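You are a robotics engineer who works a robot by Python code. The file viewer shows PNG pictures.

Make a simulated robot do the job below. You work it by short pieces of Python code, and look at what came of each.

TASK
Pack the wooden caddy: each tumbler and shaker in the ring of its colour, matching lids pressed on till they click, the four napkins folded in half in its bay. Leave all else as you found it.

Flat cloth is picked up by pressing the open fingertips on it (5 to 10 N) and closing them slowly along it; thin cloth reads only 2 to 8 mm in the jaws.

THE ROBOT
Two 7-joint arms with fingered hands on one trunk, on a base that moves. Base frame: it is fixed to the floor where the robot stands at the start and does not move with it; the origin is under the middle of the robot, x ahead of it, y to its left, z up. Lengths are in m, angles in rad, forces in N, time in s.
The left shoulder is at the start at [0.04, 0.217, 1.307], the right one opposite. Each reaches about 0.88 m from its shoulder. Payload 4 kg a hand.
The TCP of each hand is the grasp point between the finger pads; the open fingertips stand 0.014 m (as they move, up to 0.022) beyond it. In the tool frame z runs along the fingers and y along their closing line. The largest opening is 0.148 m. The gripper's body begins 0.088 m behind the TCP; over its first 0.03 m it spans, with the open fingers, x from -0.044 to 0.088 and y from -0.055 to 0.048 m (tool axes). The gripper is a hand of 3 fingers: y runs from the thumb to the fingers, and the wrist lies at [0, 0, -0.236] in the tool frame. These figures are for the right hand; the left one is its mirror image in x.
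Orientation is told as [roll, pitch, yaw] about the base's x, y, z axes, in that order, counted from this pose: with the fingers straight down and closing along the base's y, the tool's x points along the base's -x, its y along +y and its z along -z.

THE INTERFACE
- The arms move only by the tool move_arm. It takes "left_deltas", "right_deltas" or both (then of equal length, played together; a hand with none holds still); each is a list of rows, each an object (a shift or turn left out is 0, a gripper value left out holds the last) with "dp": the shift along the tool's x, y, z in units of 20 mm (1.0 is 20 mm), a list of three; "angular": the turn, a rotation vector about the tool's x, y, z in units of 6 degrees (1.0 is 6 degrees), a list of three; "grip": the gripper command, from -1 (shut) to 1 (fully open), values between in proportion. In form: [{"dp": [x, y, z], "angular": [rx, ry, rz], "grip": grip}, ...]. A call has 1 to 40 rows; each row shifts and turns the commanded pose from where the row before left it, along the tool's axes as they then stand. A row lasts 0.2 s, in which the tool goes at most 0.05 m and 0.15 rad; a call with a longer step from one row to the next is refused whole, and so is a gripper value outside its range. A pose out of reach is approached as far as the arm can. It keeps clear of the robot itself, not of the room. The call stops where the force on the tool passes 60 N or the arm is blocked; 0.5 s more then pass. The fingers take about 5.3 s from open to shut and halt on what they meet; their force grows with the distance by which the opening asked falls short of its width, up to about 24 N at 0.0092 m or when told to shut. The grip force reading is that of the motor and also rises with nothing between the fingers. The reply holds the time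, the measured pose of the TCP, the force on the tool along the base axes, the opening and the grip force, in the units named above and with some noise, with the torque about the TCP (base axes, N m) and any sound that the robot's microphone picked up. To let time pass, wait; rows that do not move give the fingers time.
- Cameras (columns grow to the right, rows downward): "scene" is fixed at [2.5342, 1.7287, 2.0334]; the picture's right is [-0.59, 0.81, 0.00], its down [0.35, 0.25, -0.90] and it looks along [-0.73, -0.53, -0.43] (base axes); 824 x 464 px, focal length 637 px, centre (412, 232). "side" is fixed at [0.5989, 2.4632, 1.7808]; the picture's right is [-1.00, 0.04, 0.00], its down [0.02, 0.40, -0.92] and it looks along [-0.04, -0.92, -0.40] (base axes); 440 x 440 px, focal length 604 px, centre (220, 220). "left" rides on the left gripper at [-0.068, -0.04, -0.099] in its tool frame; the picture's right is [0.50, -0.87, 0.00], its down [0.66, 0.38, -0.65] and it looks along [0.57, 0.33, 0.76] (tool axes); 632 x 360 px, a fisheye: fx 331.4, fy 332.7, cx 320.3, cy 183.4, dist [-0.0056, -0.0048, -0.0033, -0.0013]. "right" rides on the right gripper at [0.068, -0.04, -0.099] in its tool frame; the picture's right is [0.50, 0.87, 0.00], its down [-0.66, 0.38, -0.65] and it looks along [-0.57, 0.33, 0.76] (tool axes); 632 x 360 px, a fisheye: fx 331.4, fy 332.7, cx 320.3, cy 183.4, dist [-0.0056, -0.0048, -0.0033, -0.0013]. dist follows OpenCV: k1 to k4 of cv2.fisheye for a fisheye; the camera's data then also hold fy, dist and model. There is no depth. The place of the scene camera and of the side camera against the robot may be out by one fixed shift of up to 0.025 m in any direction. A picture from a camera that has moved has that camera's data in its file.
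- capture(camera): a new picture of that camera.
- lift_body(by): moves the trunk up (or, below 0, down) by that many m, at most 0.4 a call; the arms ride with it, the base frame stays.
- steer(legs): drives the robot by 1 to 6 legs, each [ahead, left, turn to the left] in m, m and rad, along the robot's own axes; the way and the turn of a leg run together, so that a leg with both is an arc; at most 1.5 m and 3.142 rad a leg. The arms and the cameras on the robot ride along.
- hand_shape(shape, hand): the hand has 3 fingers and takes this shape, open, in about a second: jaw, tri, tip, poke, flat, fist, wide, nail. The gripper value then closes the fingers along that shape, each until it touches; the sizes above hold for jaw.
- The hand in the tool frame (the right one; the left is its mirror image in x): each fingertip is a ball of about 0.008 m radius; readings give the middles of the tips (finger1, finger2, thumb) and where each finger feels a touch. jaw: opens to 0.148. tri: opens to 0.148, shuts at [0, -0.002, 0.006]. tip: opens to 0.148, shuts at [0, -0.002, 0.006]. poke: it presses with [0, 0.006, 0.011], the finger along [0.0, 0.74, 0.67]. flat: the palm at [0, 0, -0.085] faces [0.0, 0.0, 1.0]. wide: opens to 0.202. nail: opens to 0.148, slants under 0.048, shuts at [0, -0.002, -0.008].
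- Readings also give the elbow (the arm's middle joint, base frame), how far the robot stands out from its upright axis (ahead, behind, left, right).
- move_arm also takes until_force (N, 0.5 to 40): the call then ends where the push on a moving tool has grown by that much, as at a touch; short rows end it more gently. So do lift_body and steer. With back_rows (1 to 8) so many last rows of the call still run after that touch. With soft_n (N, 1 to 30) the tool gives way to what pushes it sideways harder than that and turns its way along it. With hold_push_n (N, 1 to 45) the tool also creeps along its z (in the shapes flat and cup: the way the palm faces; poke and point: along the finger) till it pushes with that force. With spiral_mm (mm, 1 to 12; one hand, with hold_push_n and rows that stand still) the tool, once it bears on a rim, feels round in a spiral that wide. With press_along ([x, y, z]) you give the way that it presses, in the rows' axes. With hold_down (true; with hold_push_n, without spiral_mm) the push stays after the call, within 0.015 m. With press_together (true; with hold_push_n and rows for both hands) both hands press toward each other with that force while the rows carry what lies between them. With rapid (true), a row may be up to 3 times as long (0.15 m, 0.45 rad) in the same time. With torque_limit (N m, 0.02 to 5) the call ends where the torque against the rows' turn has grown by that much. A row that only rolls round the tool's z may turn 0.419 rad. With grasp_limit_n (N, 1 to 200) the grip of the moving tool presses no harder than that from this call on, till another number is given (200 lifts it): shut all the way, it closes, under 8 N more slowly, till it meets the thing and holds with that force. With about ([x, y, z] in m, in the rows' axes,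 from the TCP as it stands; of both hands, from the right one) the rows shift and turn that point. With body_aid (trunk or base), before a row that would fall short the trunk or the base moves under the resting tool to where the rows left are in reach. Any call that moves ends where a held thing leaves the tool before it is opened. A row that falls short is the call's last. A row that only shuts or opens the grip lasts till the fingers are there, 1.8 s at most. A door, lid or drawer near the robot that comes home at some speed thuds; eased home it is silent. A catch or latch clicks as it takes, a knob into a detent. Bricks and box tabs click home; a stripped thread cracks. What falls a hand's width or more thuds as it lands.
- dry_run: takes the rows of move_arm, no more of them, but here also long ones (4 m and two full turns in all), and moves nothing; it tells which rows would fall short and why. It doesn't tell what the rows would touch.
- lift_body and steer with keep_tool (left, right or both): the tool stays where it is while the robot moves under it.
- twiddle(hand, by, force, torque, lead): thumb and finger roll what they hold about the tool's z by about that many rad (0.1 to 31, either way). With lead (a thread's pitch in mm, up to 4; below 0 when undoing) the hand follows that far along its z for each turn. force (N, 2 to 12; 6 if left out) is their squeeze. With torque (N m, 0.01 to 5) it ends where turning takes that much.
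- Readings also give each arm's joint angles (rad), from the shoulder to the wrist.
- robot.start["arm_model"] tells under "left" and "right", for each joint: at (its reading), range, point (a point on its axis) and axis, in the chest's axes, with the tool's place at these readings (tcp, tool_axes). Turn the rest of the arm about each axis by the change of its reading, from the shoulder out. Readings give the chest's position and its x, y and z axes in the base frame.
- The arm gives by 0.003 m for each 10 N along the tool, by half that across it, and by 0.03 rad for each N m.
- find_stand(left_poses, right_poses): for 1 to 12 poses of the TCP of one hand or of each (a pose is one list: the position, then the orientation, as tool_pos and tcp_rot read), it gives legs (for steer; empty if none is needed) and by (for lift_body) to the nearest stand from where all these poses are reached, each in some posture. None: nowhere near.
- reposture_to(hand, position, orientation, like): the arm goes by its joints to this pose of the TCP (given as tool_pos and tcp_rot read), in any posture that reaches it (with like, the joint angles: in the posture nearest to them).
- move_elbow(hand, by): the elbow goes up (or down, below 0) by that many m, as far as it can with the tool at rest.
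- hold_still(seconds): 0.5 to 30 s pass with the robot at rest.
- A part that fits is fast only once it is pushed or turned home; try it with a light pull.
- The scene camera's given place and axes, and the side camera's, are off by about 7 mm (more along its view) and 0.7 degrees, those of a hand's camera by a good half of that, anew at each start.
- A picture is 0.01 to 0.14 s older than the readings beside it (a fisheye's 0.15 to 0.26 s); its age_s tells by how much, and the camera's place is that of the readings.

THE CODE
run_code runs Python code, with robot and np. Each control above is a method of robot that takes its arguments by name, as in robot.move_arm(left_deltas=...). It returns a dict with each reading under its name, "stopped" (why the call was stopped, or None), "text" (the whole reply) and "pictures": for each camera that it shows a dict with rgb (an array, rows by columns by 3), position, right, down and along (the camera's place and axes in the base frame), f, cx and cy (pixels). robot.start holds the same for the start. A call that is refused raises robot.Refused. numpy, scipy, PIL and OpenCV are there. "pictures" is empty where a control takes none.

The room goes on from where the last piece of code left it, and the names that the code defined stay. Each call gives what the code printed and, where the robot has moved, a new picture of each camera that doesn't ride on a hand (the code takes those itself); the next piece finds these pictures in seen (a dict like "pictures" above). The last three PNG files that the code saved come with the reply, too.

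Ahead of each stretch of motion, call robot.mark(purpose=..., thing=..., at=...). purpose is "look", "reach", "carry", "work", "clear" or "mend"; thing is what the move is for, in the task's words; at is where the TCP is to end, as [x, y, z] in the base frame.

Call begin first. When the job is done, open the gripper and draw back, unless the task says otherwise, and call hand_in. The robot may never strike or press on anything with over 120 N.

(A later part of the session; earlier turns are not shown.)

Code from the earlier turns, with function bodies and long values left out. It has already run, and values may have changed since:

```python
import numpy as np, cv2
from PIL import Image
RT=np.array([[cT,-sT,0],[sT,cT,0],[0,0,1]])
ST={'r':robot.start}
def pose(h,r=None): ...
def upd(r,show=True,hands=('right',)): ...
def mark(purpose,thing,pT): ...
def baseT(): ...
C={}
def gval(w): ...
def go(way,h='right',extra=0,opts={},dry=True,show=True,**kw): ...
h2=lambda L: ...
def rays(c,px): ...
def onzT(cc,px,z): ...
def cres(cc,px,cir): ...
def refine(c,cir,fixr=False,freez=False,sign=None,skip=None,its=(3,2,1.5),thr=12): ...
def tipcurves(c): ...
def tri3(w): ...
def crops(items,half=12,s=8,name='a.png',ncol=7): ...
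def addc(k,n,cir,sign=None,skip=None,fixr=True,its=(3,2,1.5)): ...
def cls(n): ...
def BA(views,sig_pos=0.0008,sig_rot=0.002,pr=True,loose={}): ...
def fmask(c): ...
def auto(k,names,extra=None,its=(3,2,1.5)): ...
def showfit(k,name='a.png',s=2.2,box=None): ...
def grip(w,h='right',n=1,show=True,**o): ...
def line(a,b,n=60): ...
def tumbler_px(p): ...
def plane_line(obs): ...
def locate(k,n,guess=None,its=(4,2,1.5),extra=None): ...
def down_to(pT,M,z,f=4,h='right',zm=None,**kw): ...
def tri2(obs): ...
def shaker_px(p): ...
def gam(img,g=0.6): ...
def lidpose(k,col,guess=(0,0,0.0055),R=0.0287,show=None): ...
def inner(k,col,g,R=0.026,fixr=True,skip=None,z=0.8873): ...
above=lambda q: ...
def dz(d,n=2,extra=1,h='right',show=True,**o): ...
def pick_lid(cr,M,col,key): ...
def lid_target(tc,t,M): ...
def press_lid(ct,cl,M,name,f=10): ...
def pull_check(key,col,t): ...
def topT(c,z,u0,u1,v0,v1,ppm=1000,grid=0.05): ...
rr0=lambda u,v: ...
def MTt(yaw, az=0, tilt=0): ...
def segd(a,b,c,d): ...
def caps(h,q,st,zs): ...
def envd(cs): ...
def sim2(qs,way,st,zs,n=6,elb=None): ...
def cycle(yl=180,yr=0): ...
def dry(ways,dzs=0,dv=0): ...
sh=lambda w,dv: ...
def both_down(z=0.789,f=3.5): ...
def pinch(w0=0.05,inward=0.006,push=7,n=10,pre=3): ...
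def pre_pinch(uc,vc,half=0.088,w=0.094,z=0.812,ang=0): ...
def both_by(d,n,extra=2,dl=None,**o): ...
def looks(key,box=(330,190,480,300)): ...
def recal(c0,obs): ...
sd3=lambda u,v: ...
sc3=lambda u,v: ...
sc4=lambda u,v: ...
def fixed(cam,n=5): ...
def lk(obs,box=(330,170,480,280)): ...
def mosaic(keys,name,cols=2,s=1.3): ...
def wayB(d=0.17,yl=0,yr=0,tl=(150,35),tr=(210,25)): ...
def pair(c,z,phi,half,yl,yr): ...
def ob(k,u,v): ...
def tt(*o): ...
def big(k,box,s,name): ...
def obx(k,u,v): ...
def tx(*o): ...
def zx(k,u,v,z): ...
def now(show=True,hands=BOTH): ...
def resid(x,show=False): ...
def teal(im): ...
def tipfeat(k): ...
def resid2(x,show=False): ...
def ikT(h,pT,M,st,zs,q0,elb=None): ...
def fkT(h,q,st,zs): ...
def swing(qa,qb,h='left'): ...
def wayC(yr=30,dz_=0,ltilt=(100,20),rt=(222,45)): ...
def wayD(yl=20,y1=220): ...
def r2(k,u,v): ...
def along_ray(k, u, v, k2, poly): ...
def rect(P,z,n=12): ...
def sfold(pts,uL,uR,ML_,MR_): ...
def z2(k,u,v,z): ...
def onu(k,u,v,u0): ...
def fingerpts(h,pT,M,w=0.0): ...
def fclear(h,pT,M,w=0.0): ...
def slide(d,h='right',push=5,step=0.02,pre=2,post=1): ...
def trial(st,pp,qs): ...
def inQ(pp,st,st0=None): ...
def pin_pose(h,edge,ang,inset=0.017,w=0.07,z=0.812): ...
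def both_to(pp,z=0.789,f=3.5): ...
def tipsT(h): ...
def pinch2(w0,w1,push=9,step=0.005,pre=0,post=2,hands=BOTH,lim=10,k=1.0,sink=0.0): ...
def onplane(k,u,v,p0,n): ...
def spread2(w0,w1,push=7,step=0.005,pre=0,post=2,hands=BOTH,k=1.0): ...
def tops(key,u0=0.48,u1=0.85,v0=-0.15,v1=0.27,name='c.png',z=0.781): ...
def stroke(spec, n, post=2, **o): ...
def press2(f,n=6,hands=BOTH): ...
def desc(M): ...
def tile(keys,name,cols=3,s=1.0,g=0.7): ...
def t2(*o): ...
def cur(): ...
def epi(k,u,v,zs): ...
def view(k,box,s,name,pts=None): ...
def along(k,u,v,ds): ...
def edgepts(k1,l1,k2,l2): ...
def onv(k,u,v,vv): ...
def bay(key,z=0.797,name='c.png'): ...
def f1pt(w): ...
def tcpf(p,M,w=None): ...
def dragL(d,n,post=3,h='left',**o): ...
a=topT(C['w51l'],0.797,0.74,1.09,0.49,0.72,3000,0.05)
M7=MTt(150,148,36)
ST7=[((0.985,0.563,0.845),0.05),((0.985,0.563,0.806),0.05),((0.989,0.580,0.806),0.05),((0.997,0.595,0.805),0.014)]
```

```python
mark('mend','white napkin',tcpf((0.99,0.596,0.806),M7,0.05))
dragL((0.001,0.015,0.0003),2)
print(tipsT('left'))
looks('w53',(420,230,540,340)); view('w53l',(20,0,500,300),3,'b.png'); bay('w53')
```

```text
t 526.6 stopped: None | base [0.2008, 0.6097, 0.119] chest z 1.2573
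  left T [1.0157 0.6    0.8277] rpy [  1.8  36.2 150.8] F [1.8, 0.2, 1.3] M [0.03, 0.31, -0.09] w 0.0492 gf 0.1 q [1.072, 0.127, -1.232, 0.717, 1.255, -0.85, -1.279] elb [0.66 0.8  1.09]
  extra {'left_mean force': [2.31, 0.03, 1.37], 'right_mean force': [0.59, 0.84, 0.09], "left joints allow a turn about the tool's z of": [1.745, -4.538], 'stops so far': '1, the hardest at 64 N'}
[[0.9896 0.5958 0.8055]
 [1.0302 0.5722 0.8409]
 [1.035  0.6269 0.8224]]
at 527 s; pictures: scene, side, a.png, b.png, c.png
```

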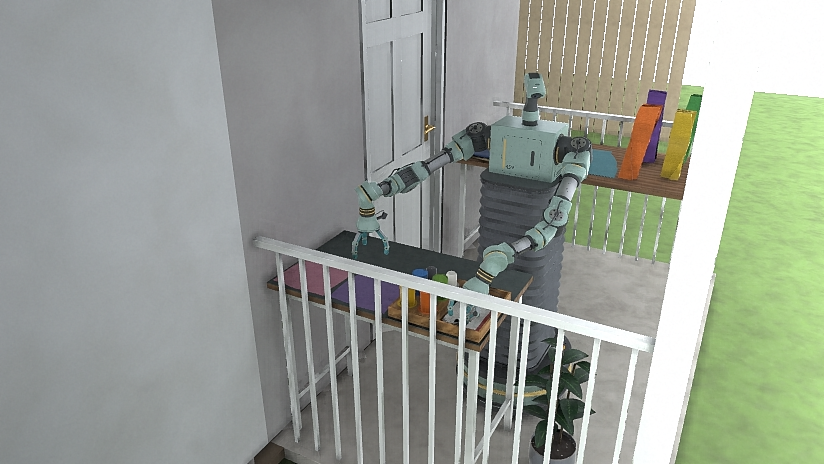

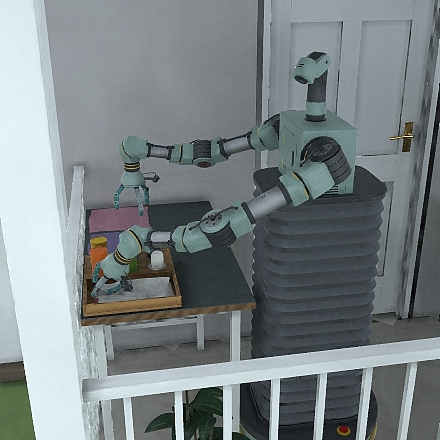

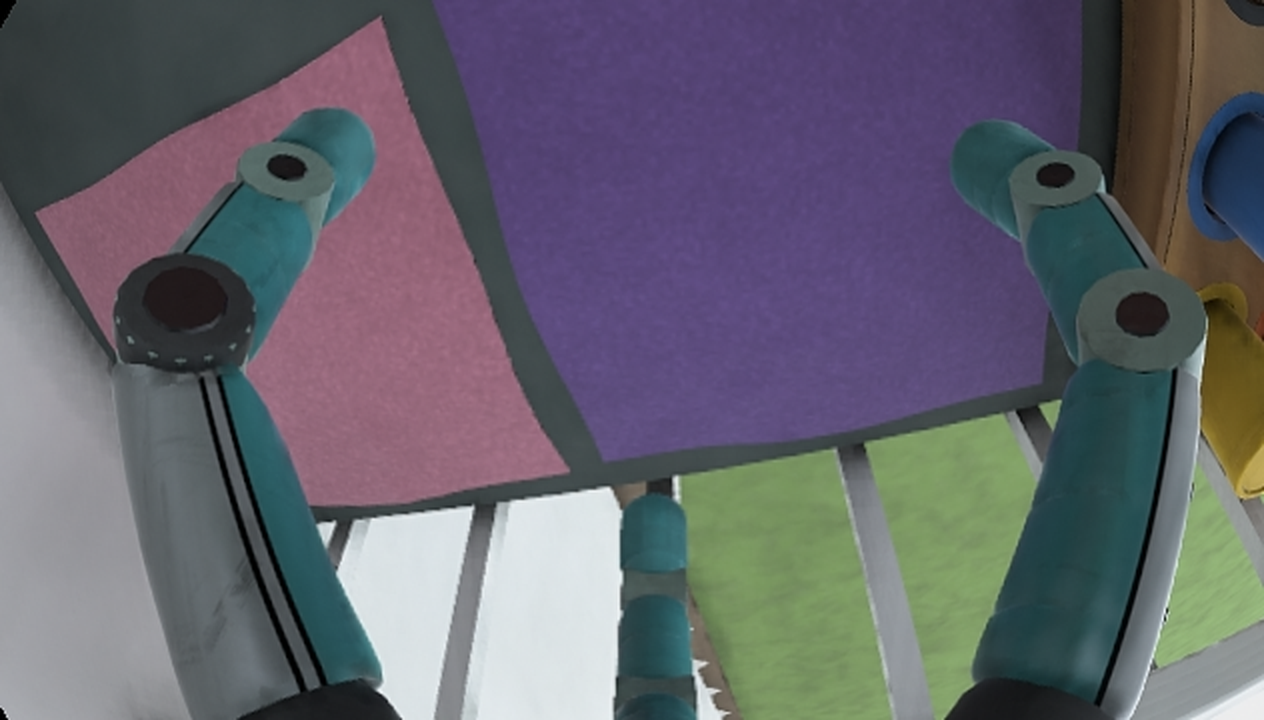

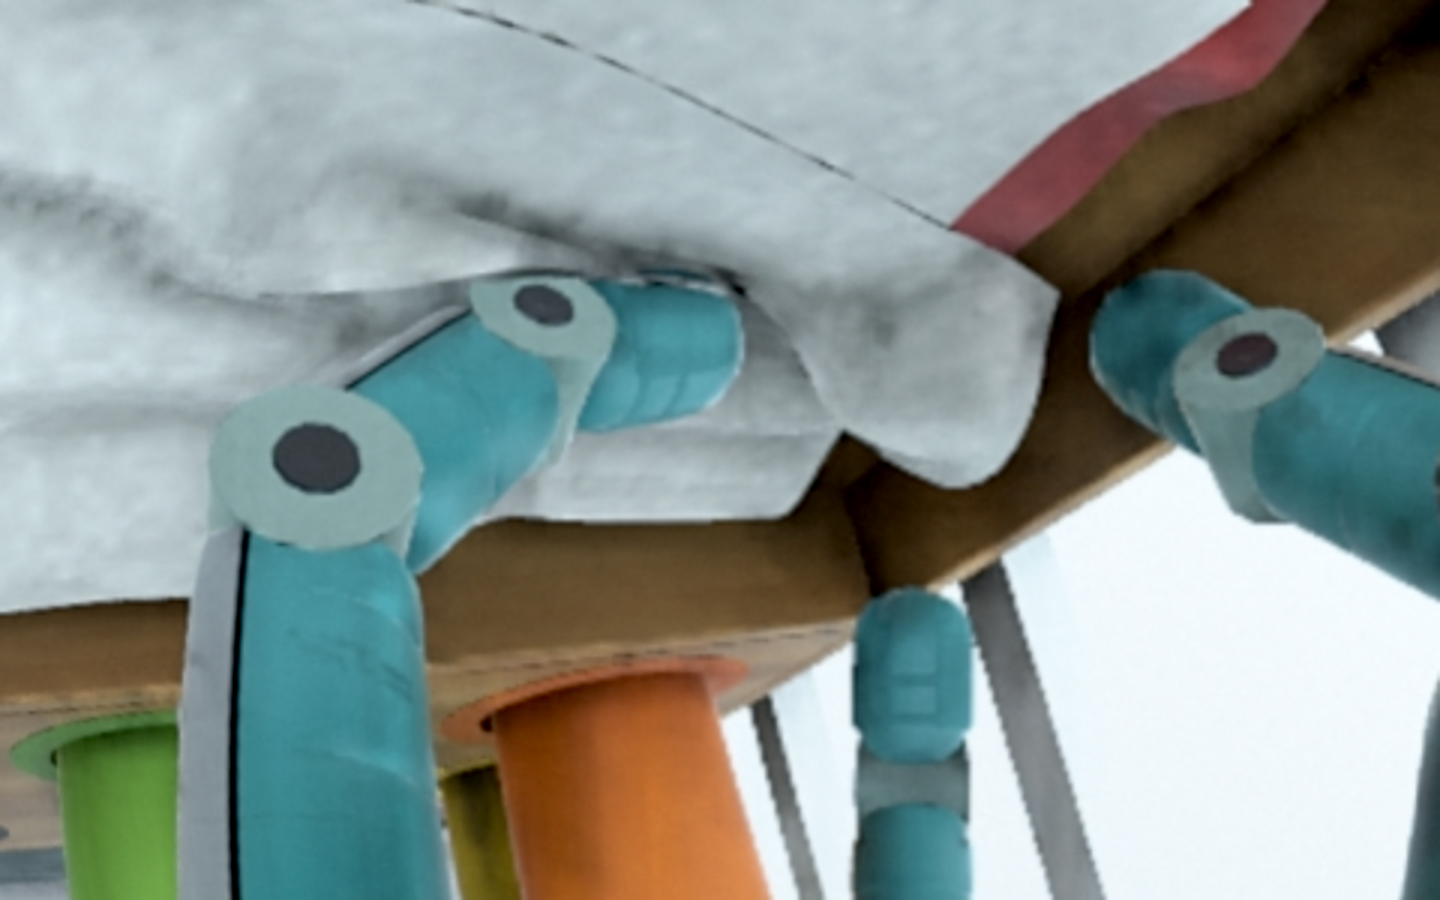

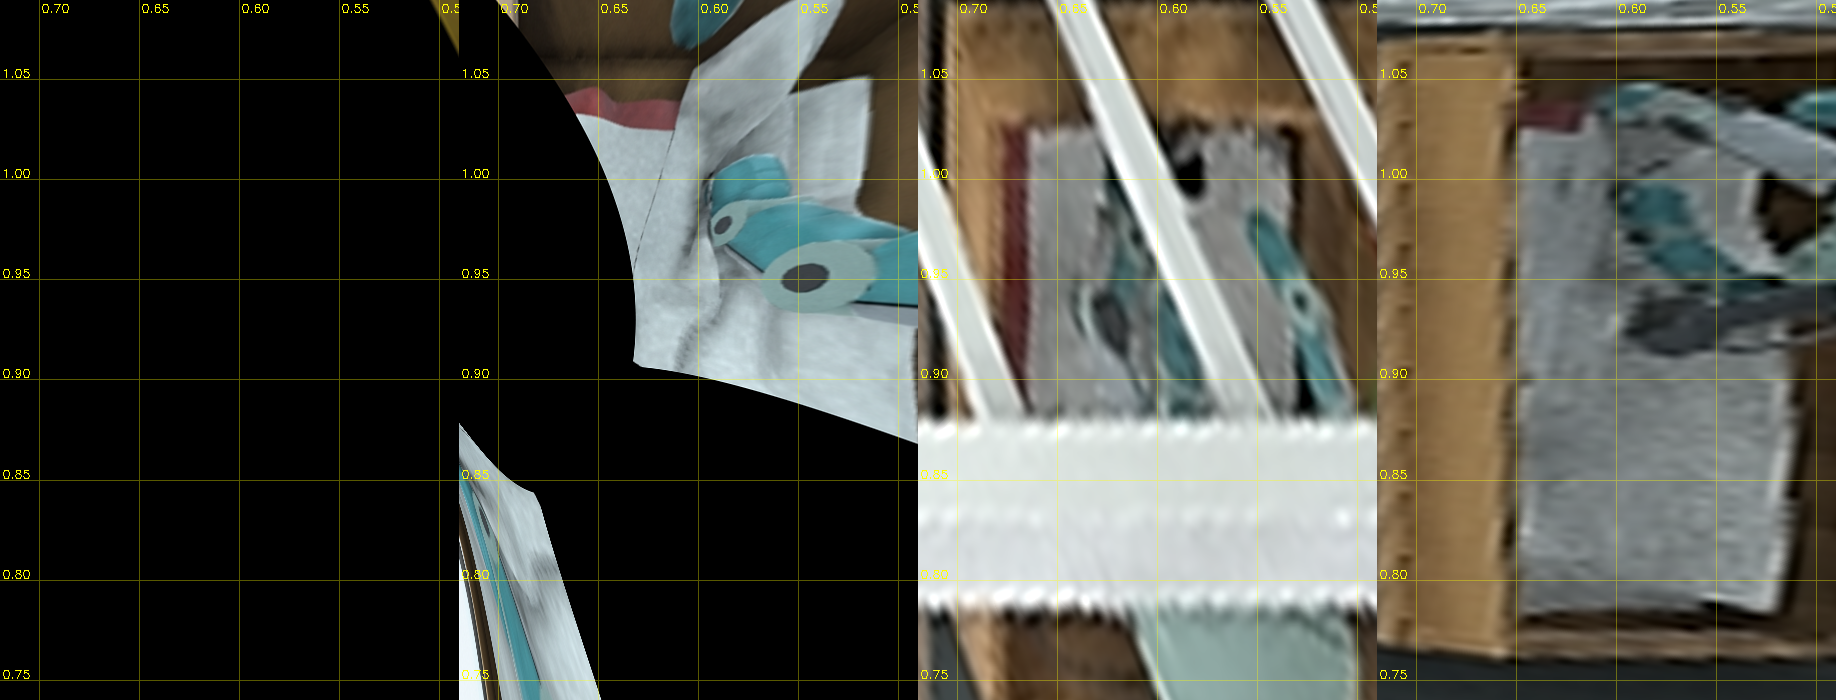

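```python
M8=MTt(186,156,35); w8=0.04
for p_ in [(1.022,0.588,0.855),(1.024,0.59,0.818)]: print(fclear('left',p_,M8,w8),np.round(fingerpts('left',p_,M8,w8)[[0,4,15,30]],3).tolist(),np.round(np.array(p_)+M8@[-0.068,-0.04,-0.11],3))
print(dry({'left':[((1.022,0.588,0.86),M8),((1.024,0.59,0.813),M8)]}).split('\n')[0])
mark('mend','white napkin',(1.024,0.59,0.818))
go([((1.015,0.598,0.85),M7),((1.02,0.59,0.862),M8,w8)],h='left',vmax=0.06,extra=3)
looks('w54',(420,230,540,340)); view('w54l',(20,0,500,300),3,'b.png'); bay('w54')
```

```text
[(0.0119, 'rail'), (0.0337, 'far')] [[1.005, 0.569, 0.842], [0.984, 0.562, 0.85], [1.046, 0.577, 0.866], [1.025, 0.613, 0.842]] [0.906 0.641 0.9  ]
[(0.0056, 'floor'), (0.0069, 'far')] [[1.007, 0.571, 0.805], [0.986, 0.564, 0.813], [1.048, 0.579, 0.829], [1.027, 0.615, 0.805]] [0.908 0.643 0.863]
every row is in reach
rows 11
t 528.9 stopped: None | base [0.2008, 0.6097, 0.119] chest z 1.2577
  left T [1.0196 0.5899 0.8618] rpy [  19.2   30.  -168.9] F [2.1, 0.6, 1.3] M [-0.05, 0.37, -0.12] w 0.0396 gf 0.1 q [1.101, 0.113, -1.206, 0.817, 1.108, -1.016, -0.449] elb [0.66 0.79 1.1 ]
  extra {'left_mean force': [2.09, 0.61, 1.39], 'right_mean force': [0.62, 0.89, 0.09], "left joints allow a turn about the tool's z of": [2.618, -4.014], 'stops so far': '1, the hardest at 64 N'}
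at 529 s; pictures: scene, side, a.png, b.png, c.png
```

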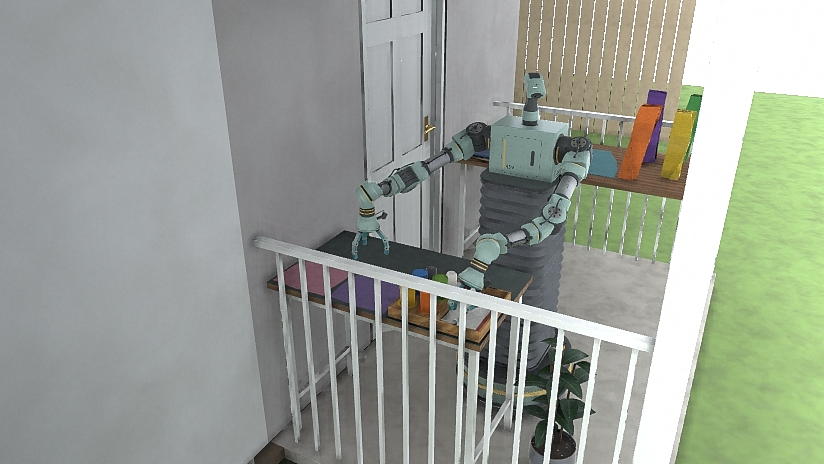

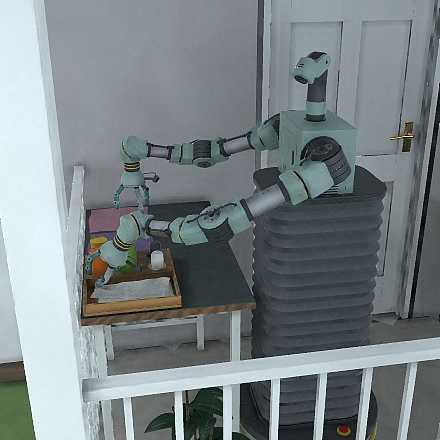

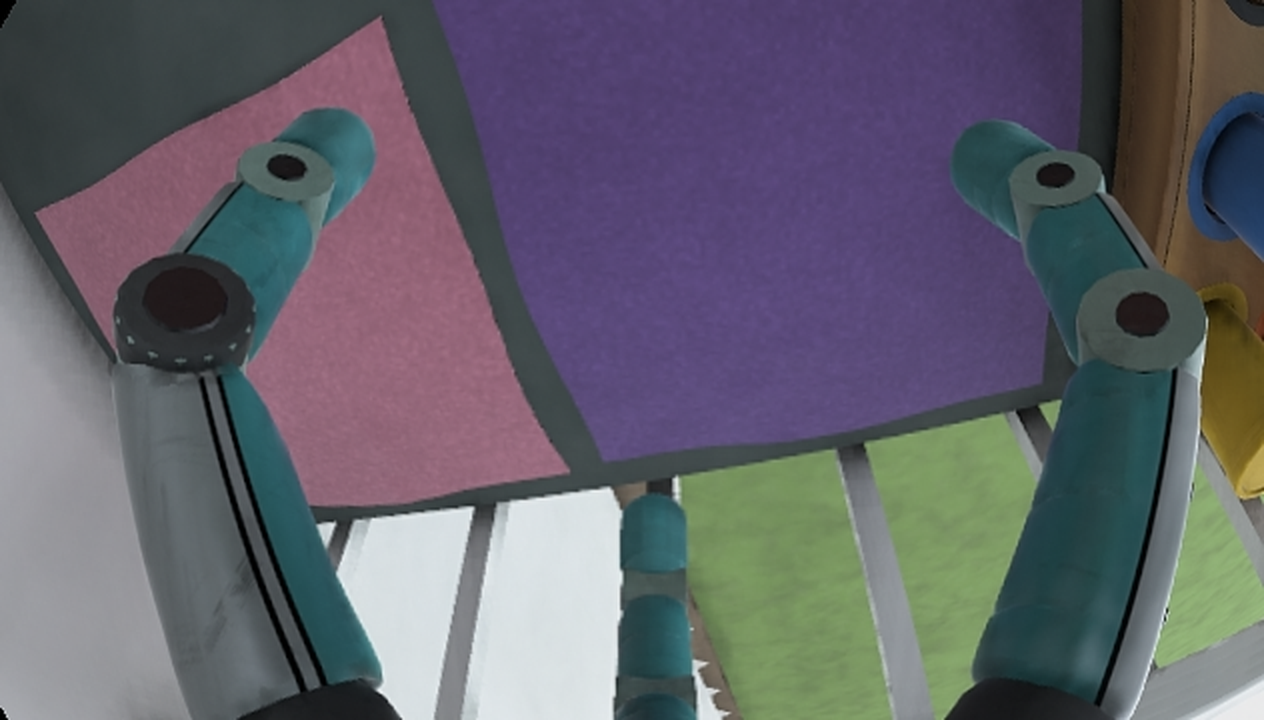

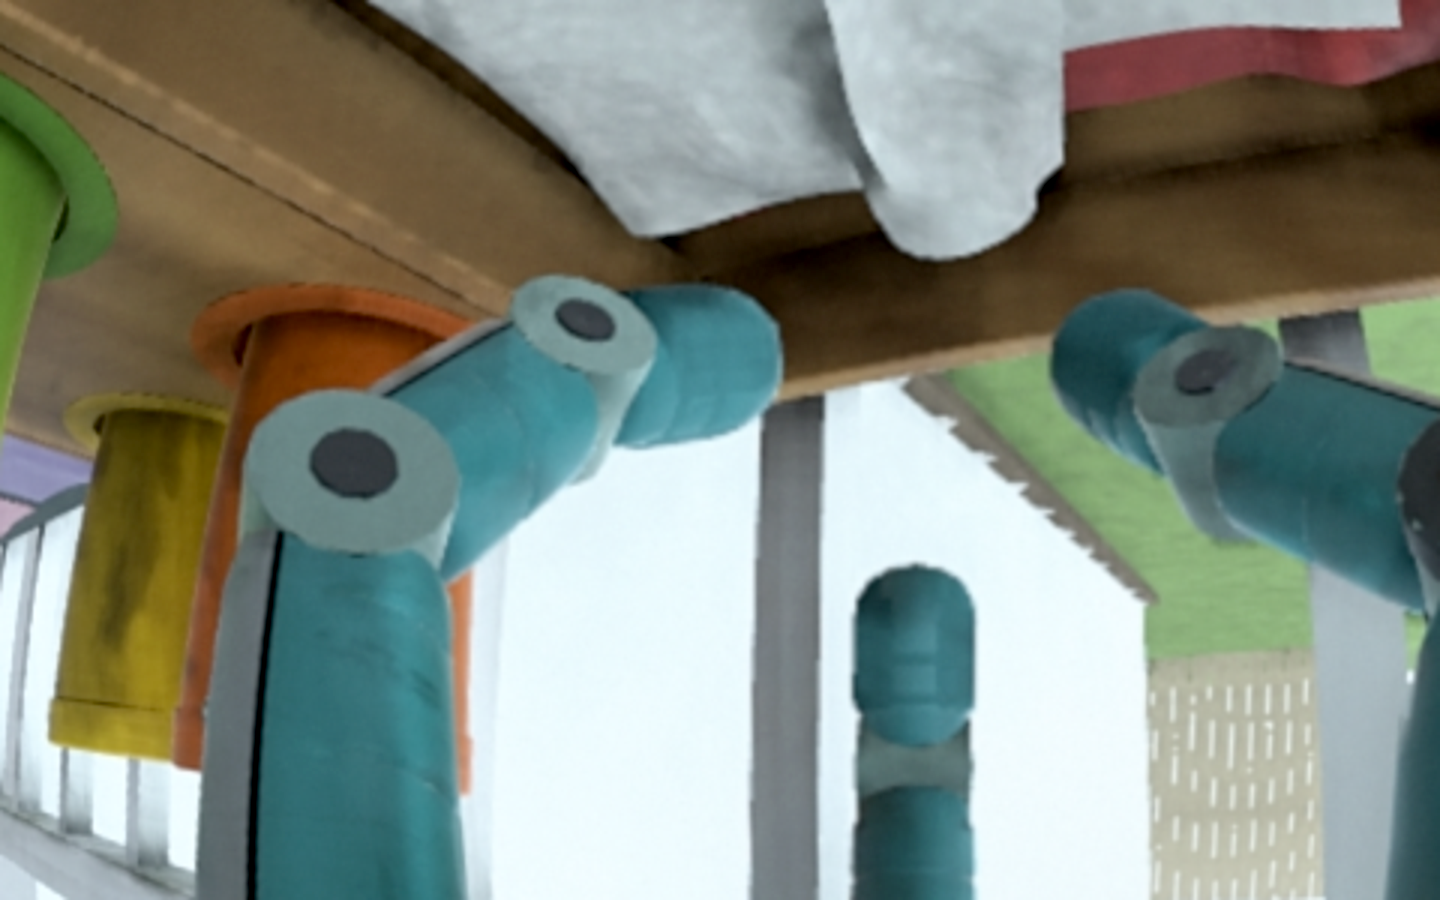

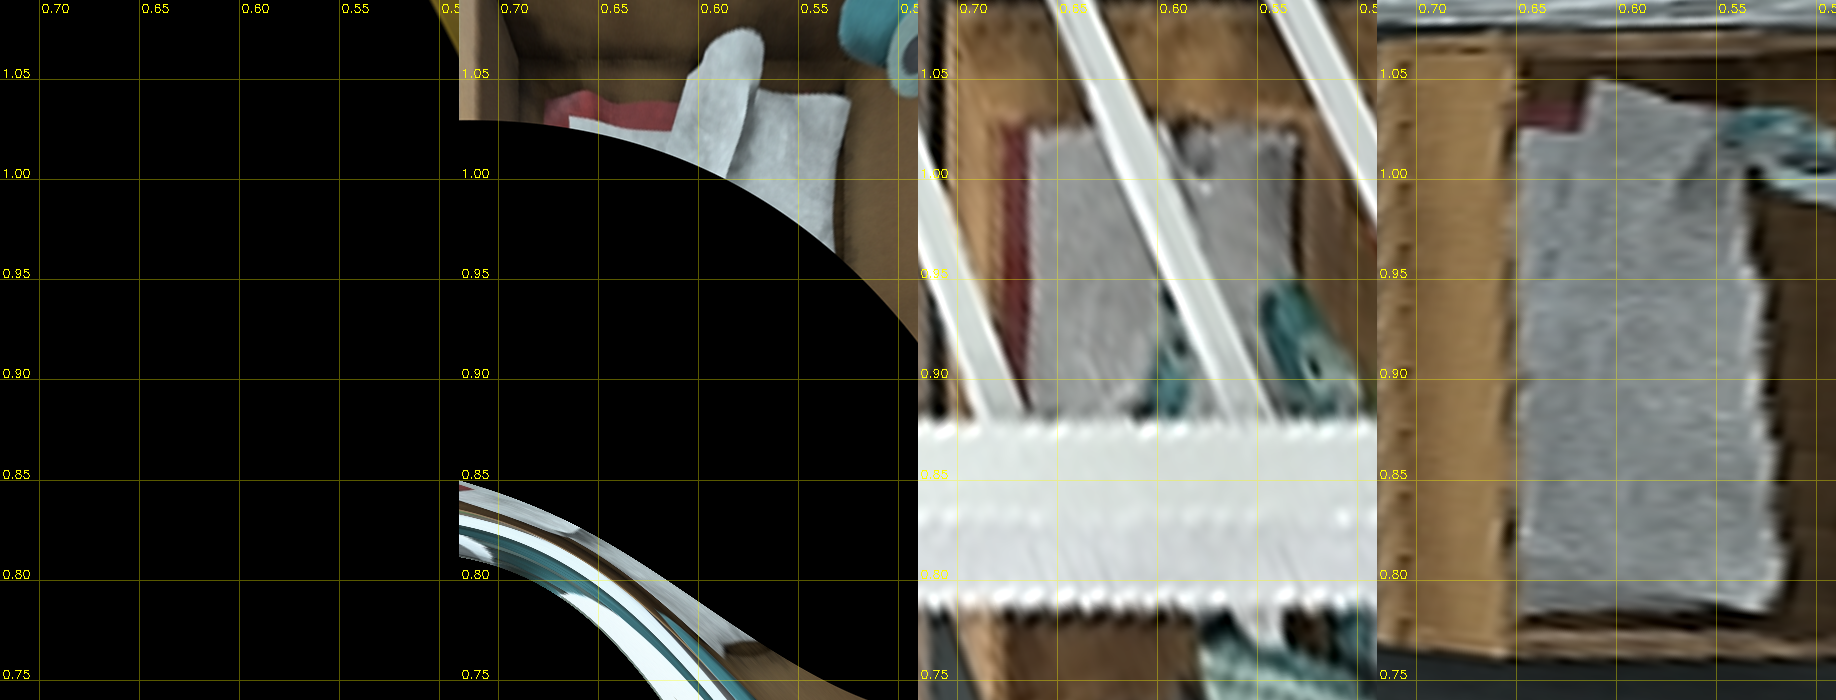

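```python
w8=0.046; P8=np.array([1.02,0.594,0.819])
print(fclear('left',P8,M8,w8),np.round(fingerpts('left',P8,M8,w8)[[0,4,15,30]],3).tolist())
mark('mend','white napkin',P8)
go([(P8+[0,0,0.02],M8,w8),(P8,M8)],h='left',vmax=0.04,extra=1); print(tipsT('left'))
M=pose('left')[1]; n=7; d=M.T@(RT@np.array([0.001,0.004,-0.0047]))/n/0.02; d2=M.T@np.array([0,0,-0.002])/3/0.02
rows=[{'dp':[float(x) for x in d],'grip':gval(w8+(0.014-w8)*(i+1)/n)} for i in range(n)]+[{'dp':[float(x) for x in d2],'grip':-1}]*3+[{'grip':-1},{},{},{}]
upd(robot.move_arm(left_deltas=rows,grasp_limit_n=10),True,('left',)); print(tipsT('left'))
looks('w55',(420,230,540,340)); view('w55l',(120,0,500,300),3,'b.png'); bay('w55')
```

```text
[(0.0057, 'floor'), (0.0098, 'far')] [[1.001, 0.573, 0.805], [0.98, 0.566, 0.813], [1.046, 0.582, 0.832], [1.022, 0.622, 0.805]]
rows 7
t 530.5 stopped: None | base [0.2008, 0.6097, 0.119] chest z 1.2577
  left T [1.0199 0.5938 0.8192] rpy [  19.3   29.5 -168.9] F [2.3, 0.3, 1.7] M [0.02, 0.43, -0.07] w 0.0468 gf 0.0 q [1.066, 0.049, -1.197, 0.627, 1.115, -0.876, -0.611] elb [0.66 0.77 1.09]
  extra {"left joints allow a turn about the tool's z of": [2.443, -3.84], 'stops so far': '1, the hardest at 64 N'}
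[[1.0008 0.5725 0.8063]
 [1.0465 0.5815 0.8315]
 [1.0222 0.6216 0.8052]]
t 535.4 stopped: None | base [0.2008, 0.6097, 0.119] chest z 1.2577
  left T [1.0213 0.5973 0.8125] rpy [  19.2   29.5 -168.9] F [2.3, 0.2, 1.8] M [0.03, 0.45, -0.07] w 0.0124 gf 9.7 q [1.063, 0.035, -1.19, 0.578, 1.126, -0.846, -0.658] elb [0.66 0.77 1.09]
  extra {'left_mean force': [2.31, 0.29, 1.9], 'right_mean force': [0.65, 0.86, 0.17], "left joints allow a turn about the tool's z of": [2.443, -3.84], 'stops so far': '1, the hardest at 64 N'}
[[1.0184 0.5927 0.8088]
 [1.0279 0.5934 0.814 ]
 [1.0236 0.608  0.806 ]]
at 535 s; pictures: scene, side, a.png, b.png, c.png
```

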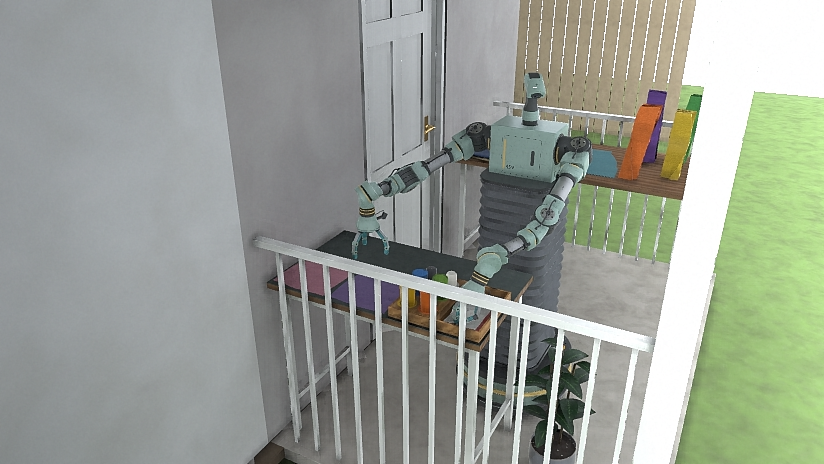

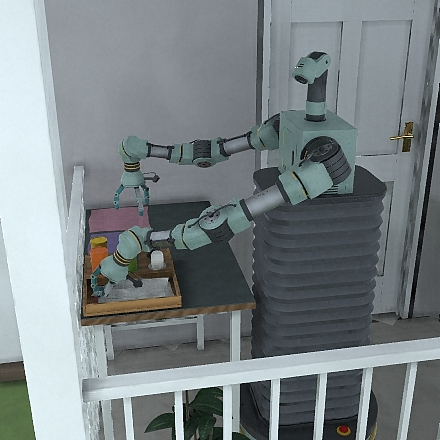

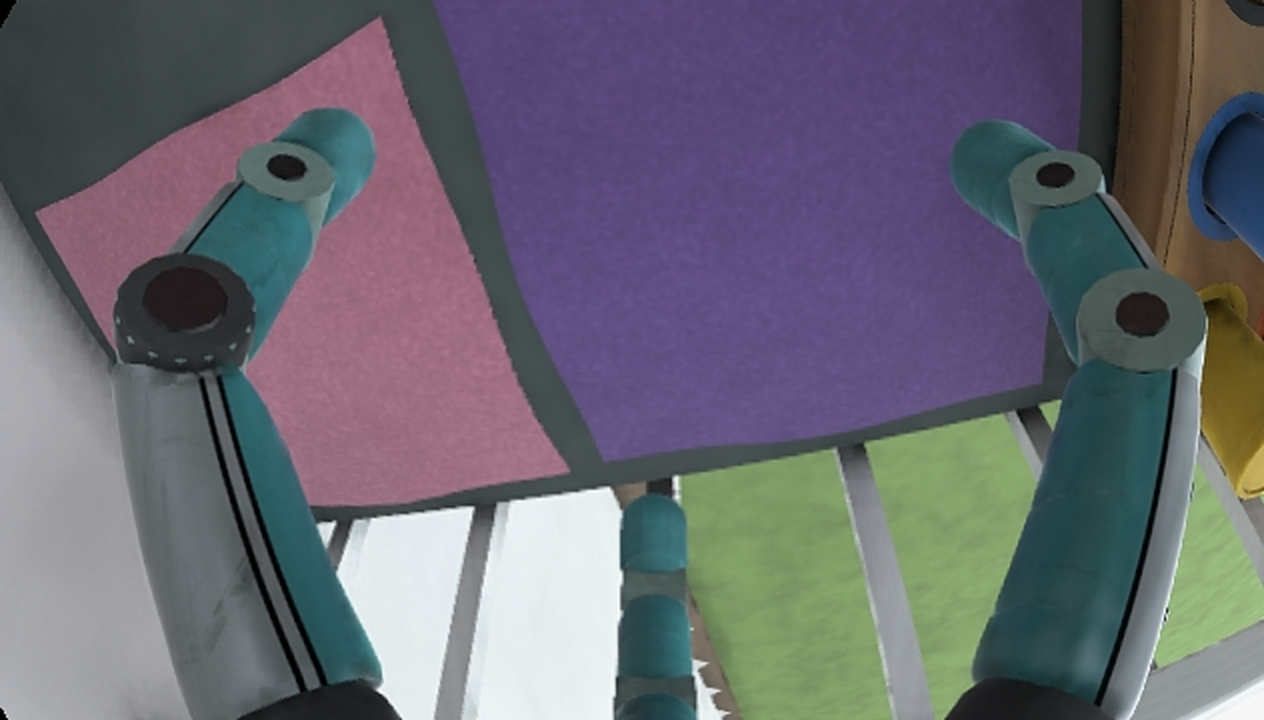

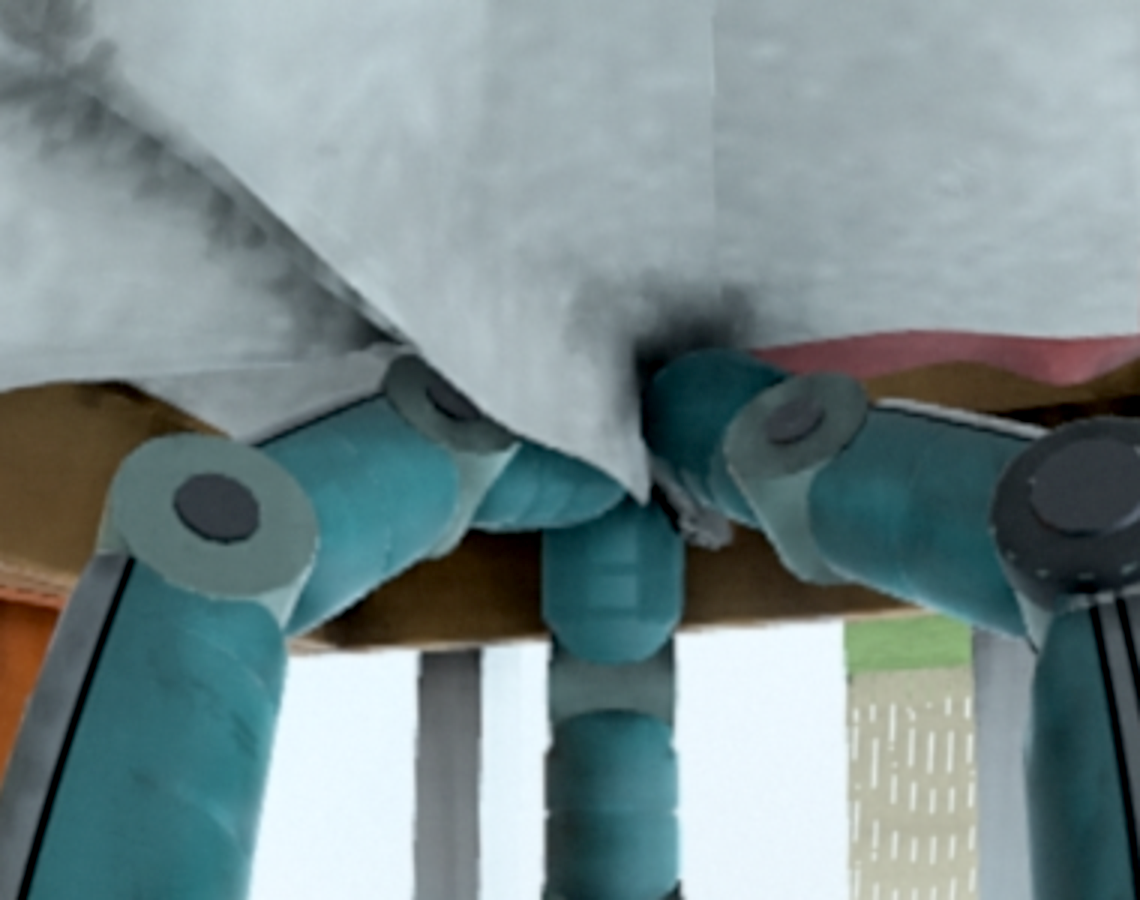

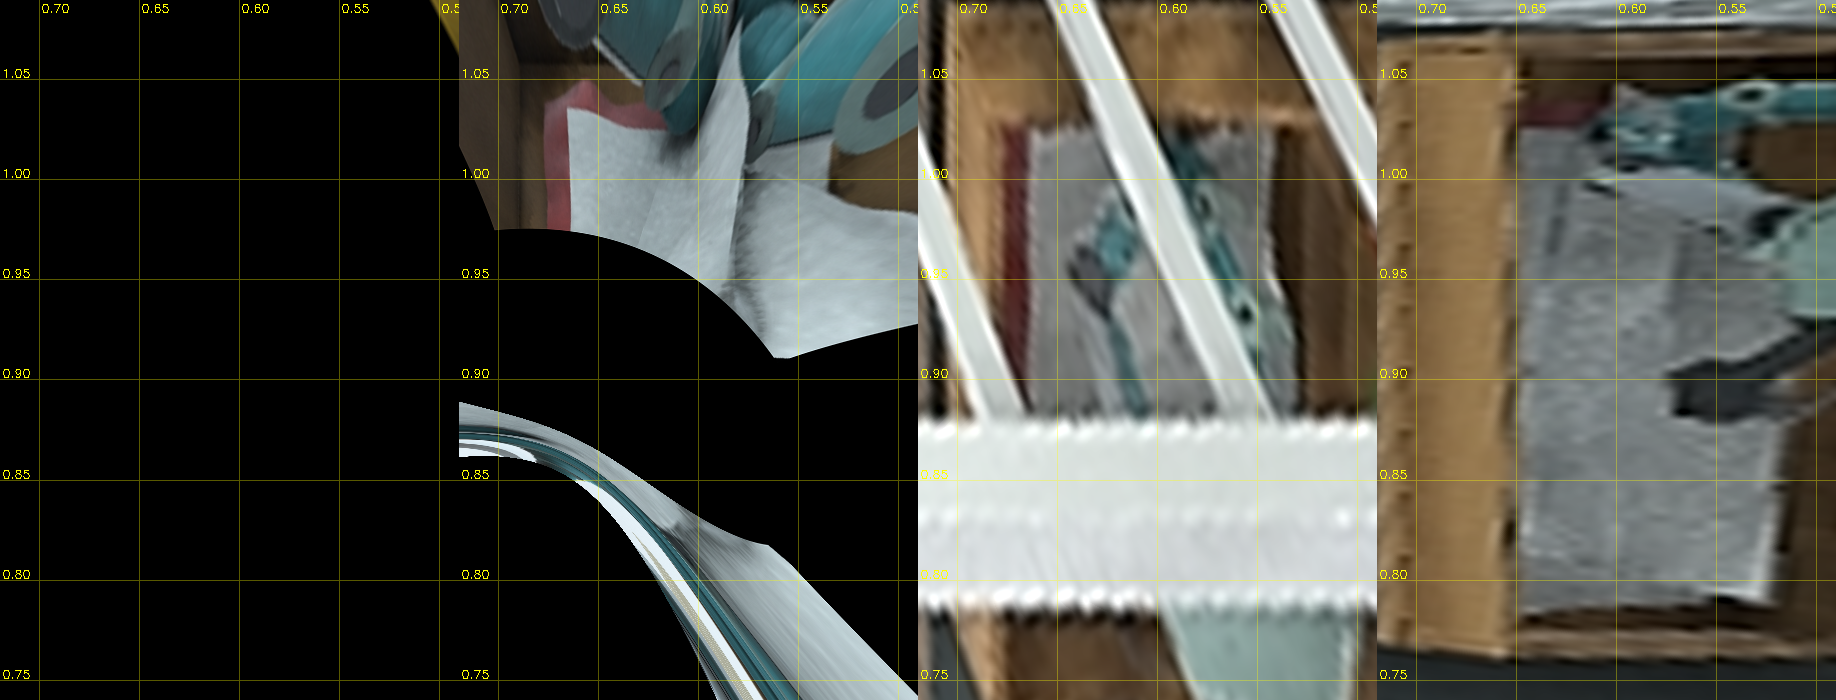

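```python
mark('mend','white napkin',(1.018,0.62,0.842))
go([((1.02,0.603,0.833),M8),((1.018,0.62,0.843),M8)],h='left',vmax=0.04,extra=3); print(tipsT('left'))
looks('w56',(420,230,540,340)); view('w56l',(120,0,500,300),3,'b.png'); 
a=view('w56d',(80,255,170,315),10,None); b=view('w56s',(425,285,515,345),10,None)
Image.fromarray(np.vstack([a,b])).save('c.png')
```

```text
rows 9
t 537.4 stopped: None | base [0.2008, 0.6097, 0.119] chest z 1.2577
  left T [1.0177 0.6204 0.8431] rpy [  19.1   29.9 -169. ] F [2.9, 0.0, 1.4] M [0.05, 0.47, -0.07] w 0.0124 gf 10.1 q [1.065, 0.164, -1.185, 0.829, 1.11, -0.981, -0.511] elb [0.65 0.81 1.09]
  extra {'left_mean force': [2.35, -0.03, 1.31], 'right_mean force': [0.66, 0.85, 0.12], "left joints allow a turn about the tool's z of": [2.618, -4.189], 'stops so far': '1, the hardest at 64 N'}
[[1.0148 0.6158 0.8394]
 [1.0243 0.6165 0.8446]
 [1.02   0.6311 0.8367]]
at 537 s; pictures: scene, side, a.png, b.png, c.png
```

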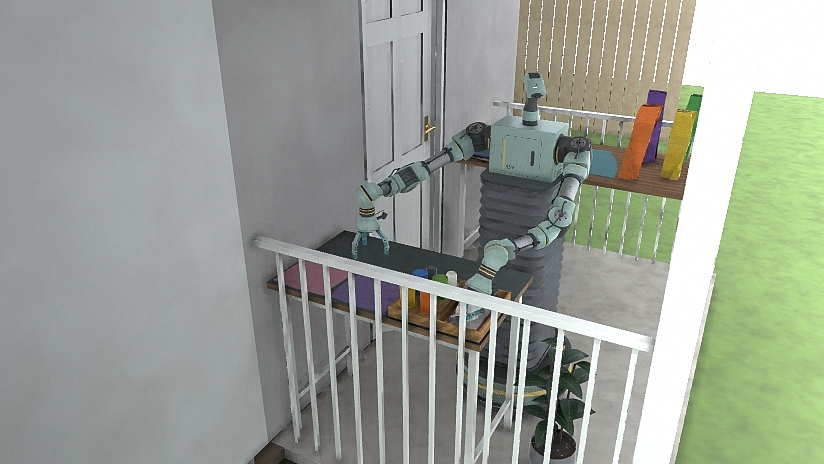

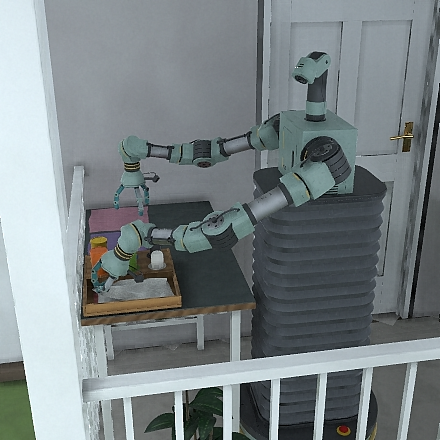

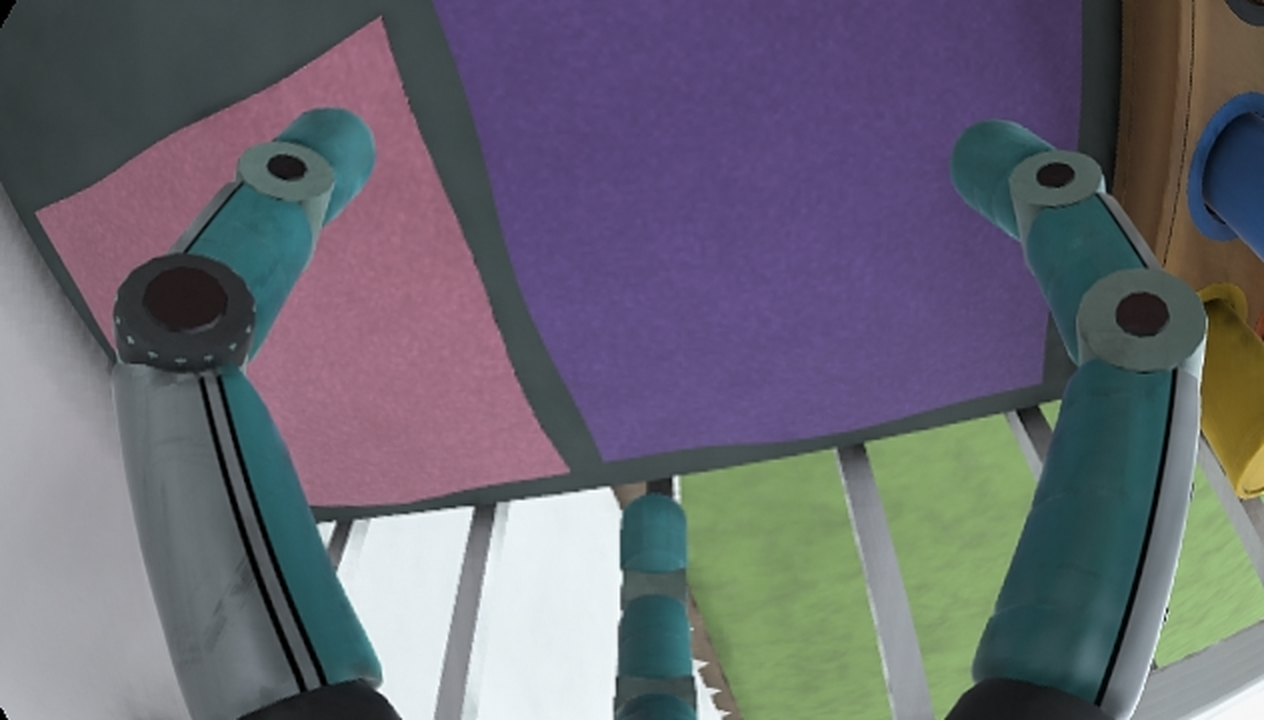

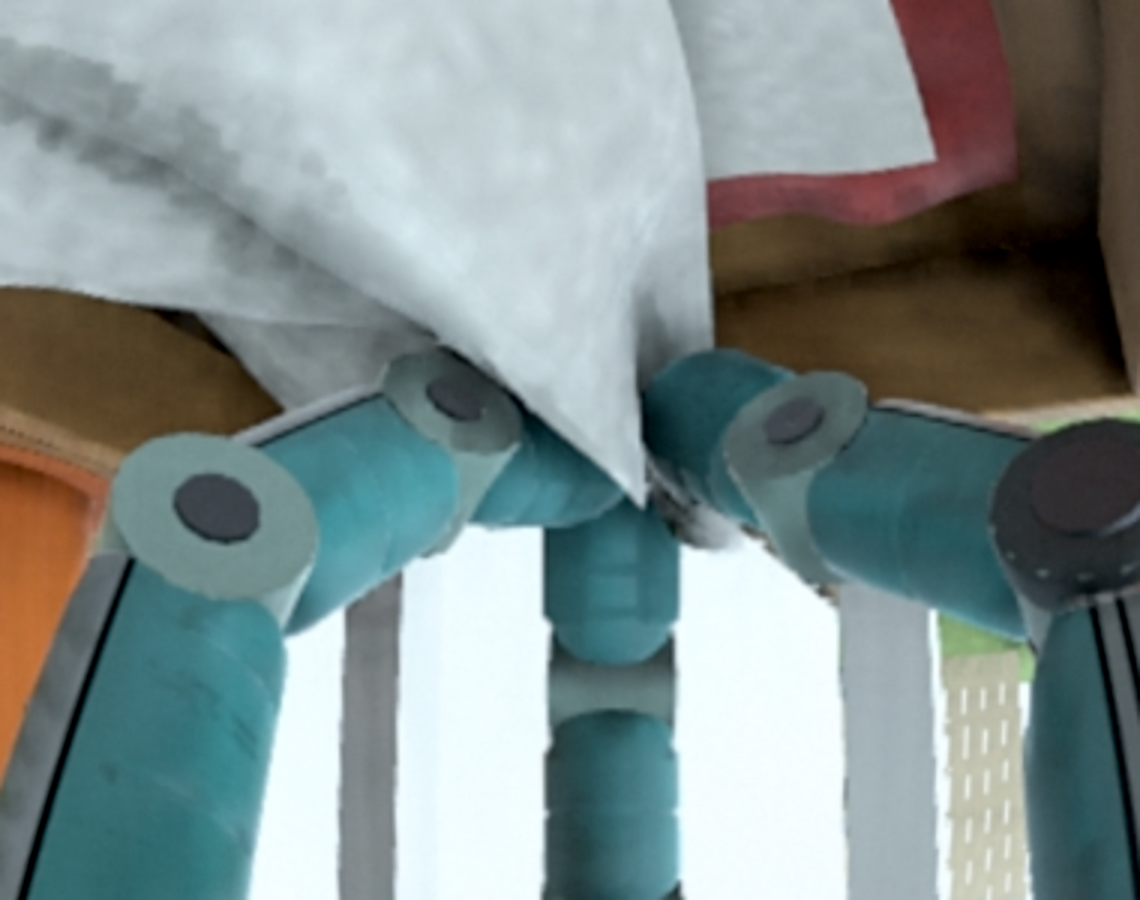

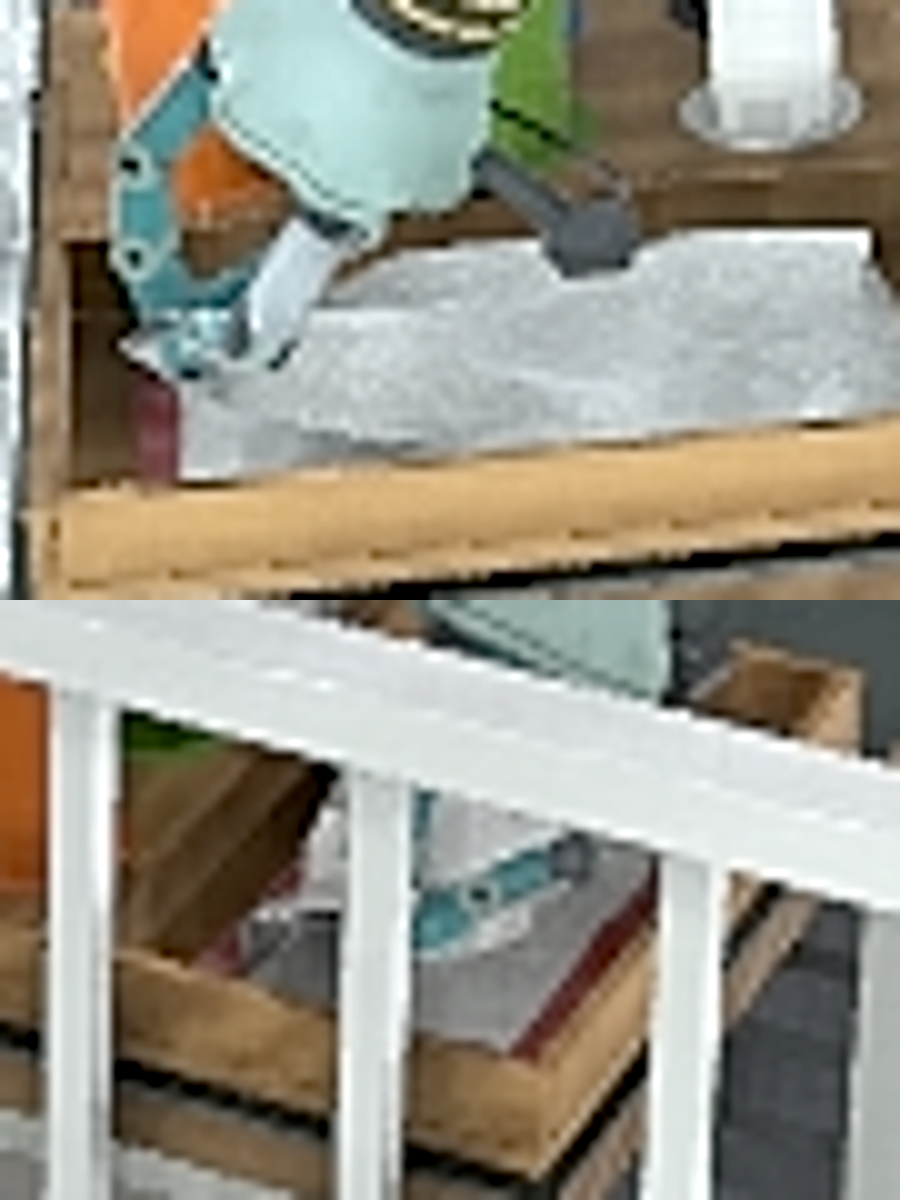

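```python
mark('clear','white napkin',(1.0,0.63,0.90))
upd(robot.move_arm(left_deltas=[{'grip':gval(0.035)},{},{}]),True,('left',))
looks('w57',(420,230,540,340)); view('w57l',(120,0,500,300),3,'b.png'); bay('w57')
a=view('w57d',(80,255,170,315),10,None); b=view('w57s',(425,285,515,345),10,None)
Image.fromarray(np.vstack([a,b])).save('a.png')
```

```text
t 538.7 stopped: None | base [0.2008, 0.6097, 0.119] chest z 1.2577
  left T [1.0177 0.6204 0.8431] rpy [  19.1   29.9 -169. ] F [2.6, -0.1, 1.1] M [0.06, 0.4, -0.05] w 0.0344 gf 0.0 q [1.065, 0.164, -1.185, 0.829, 1.11, -0.981, -0.51] elb [0.65 0.81 1.09]
  extra {'left_mean force': [2.5, 0.06, 1.27], 'right_mean force': [0.66, 0.83, 0.11], "left joints allow a turn about the tool's z of": [2.618, -4.189], 'stops so far': '1, the hardest at 64 N'}
at 539 s; pictures: scene, side, b.png, c.png, a.png
```

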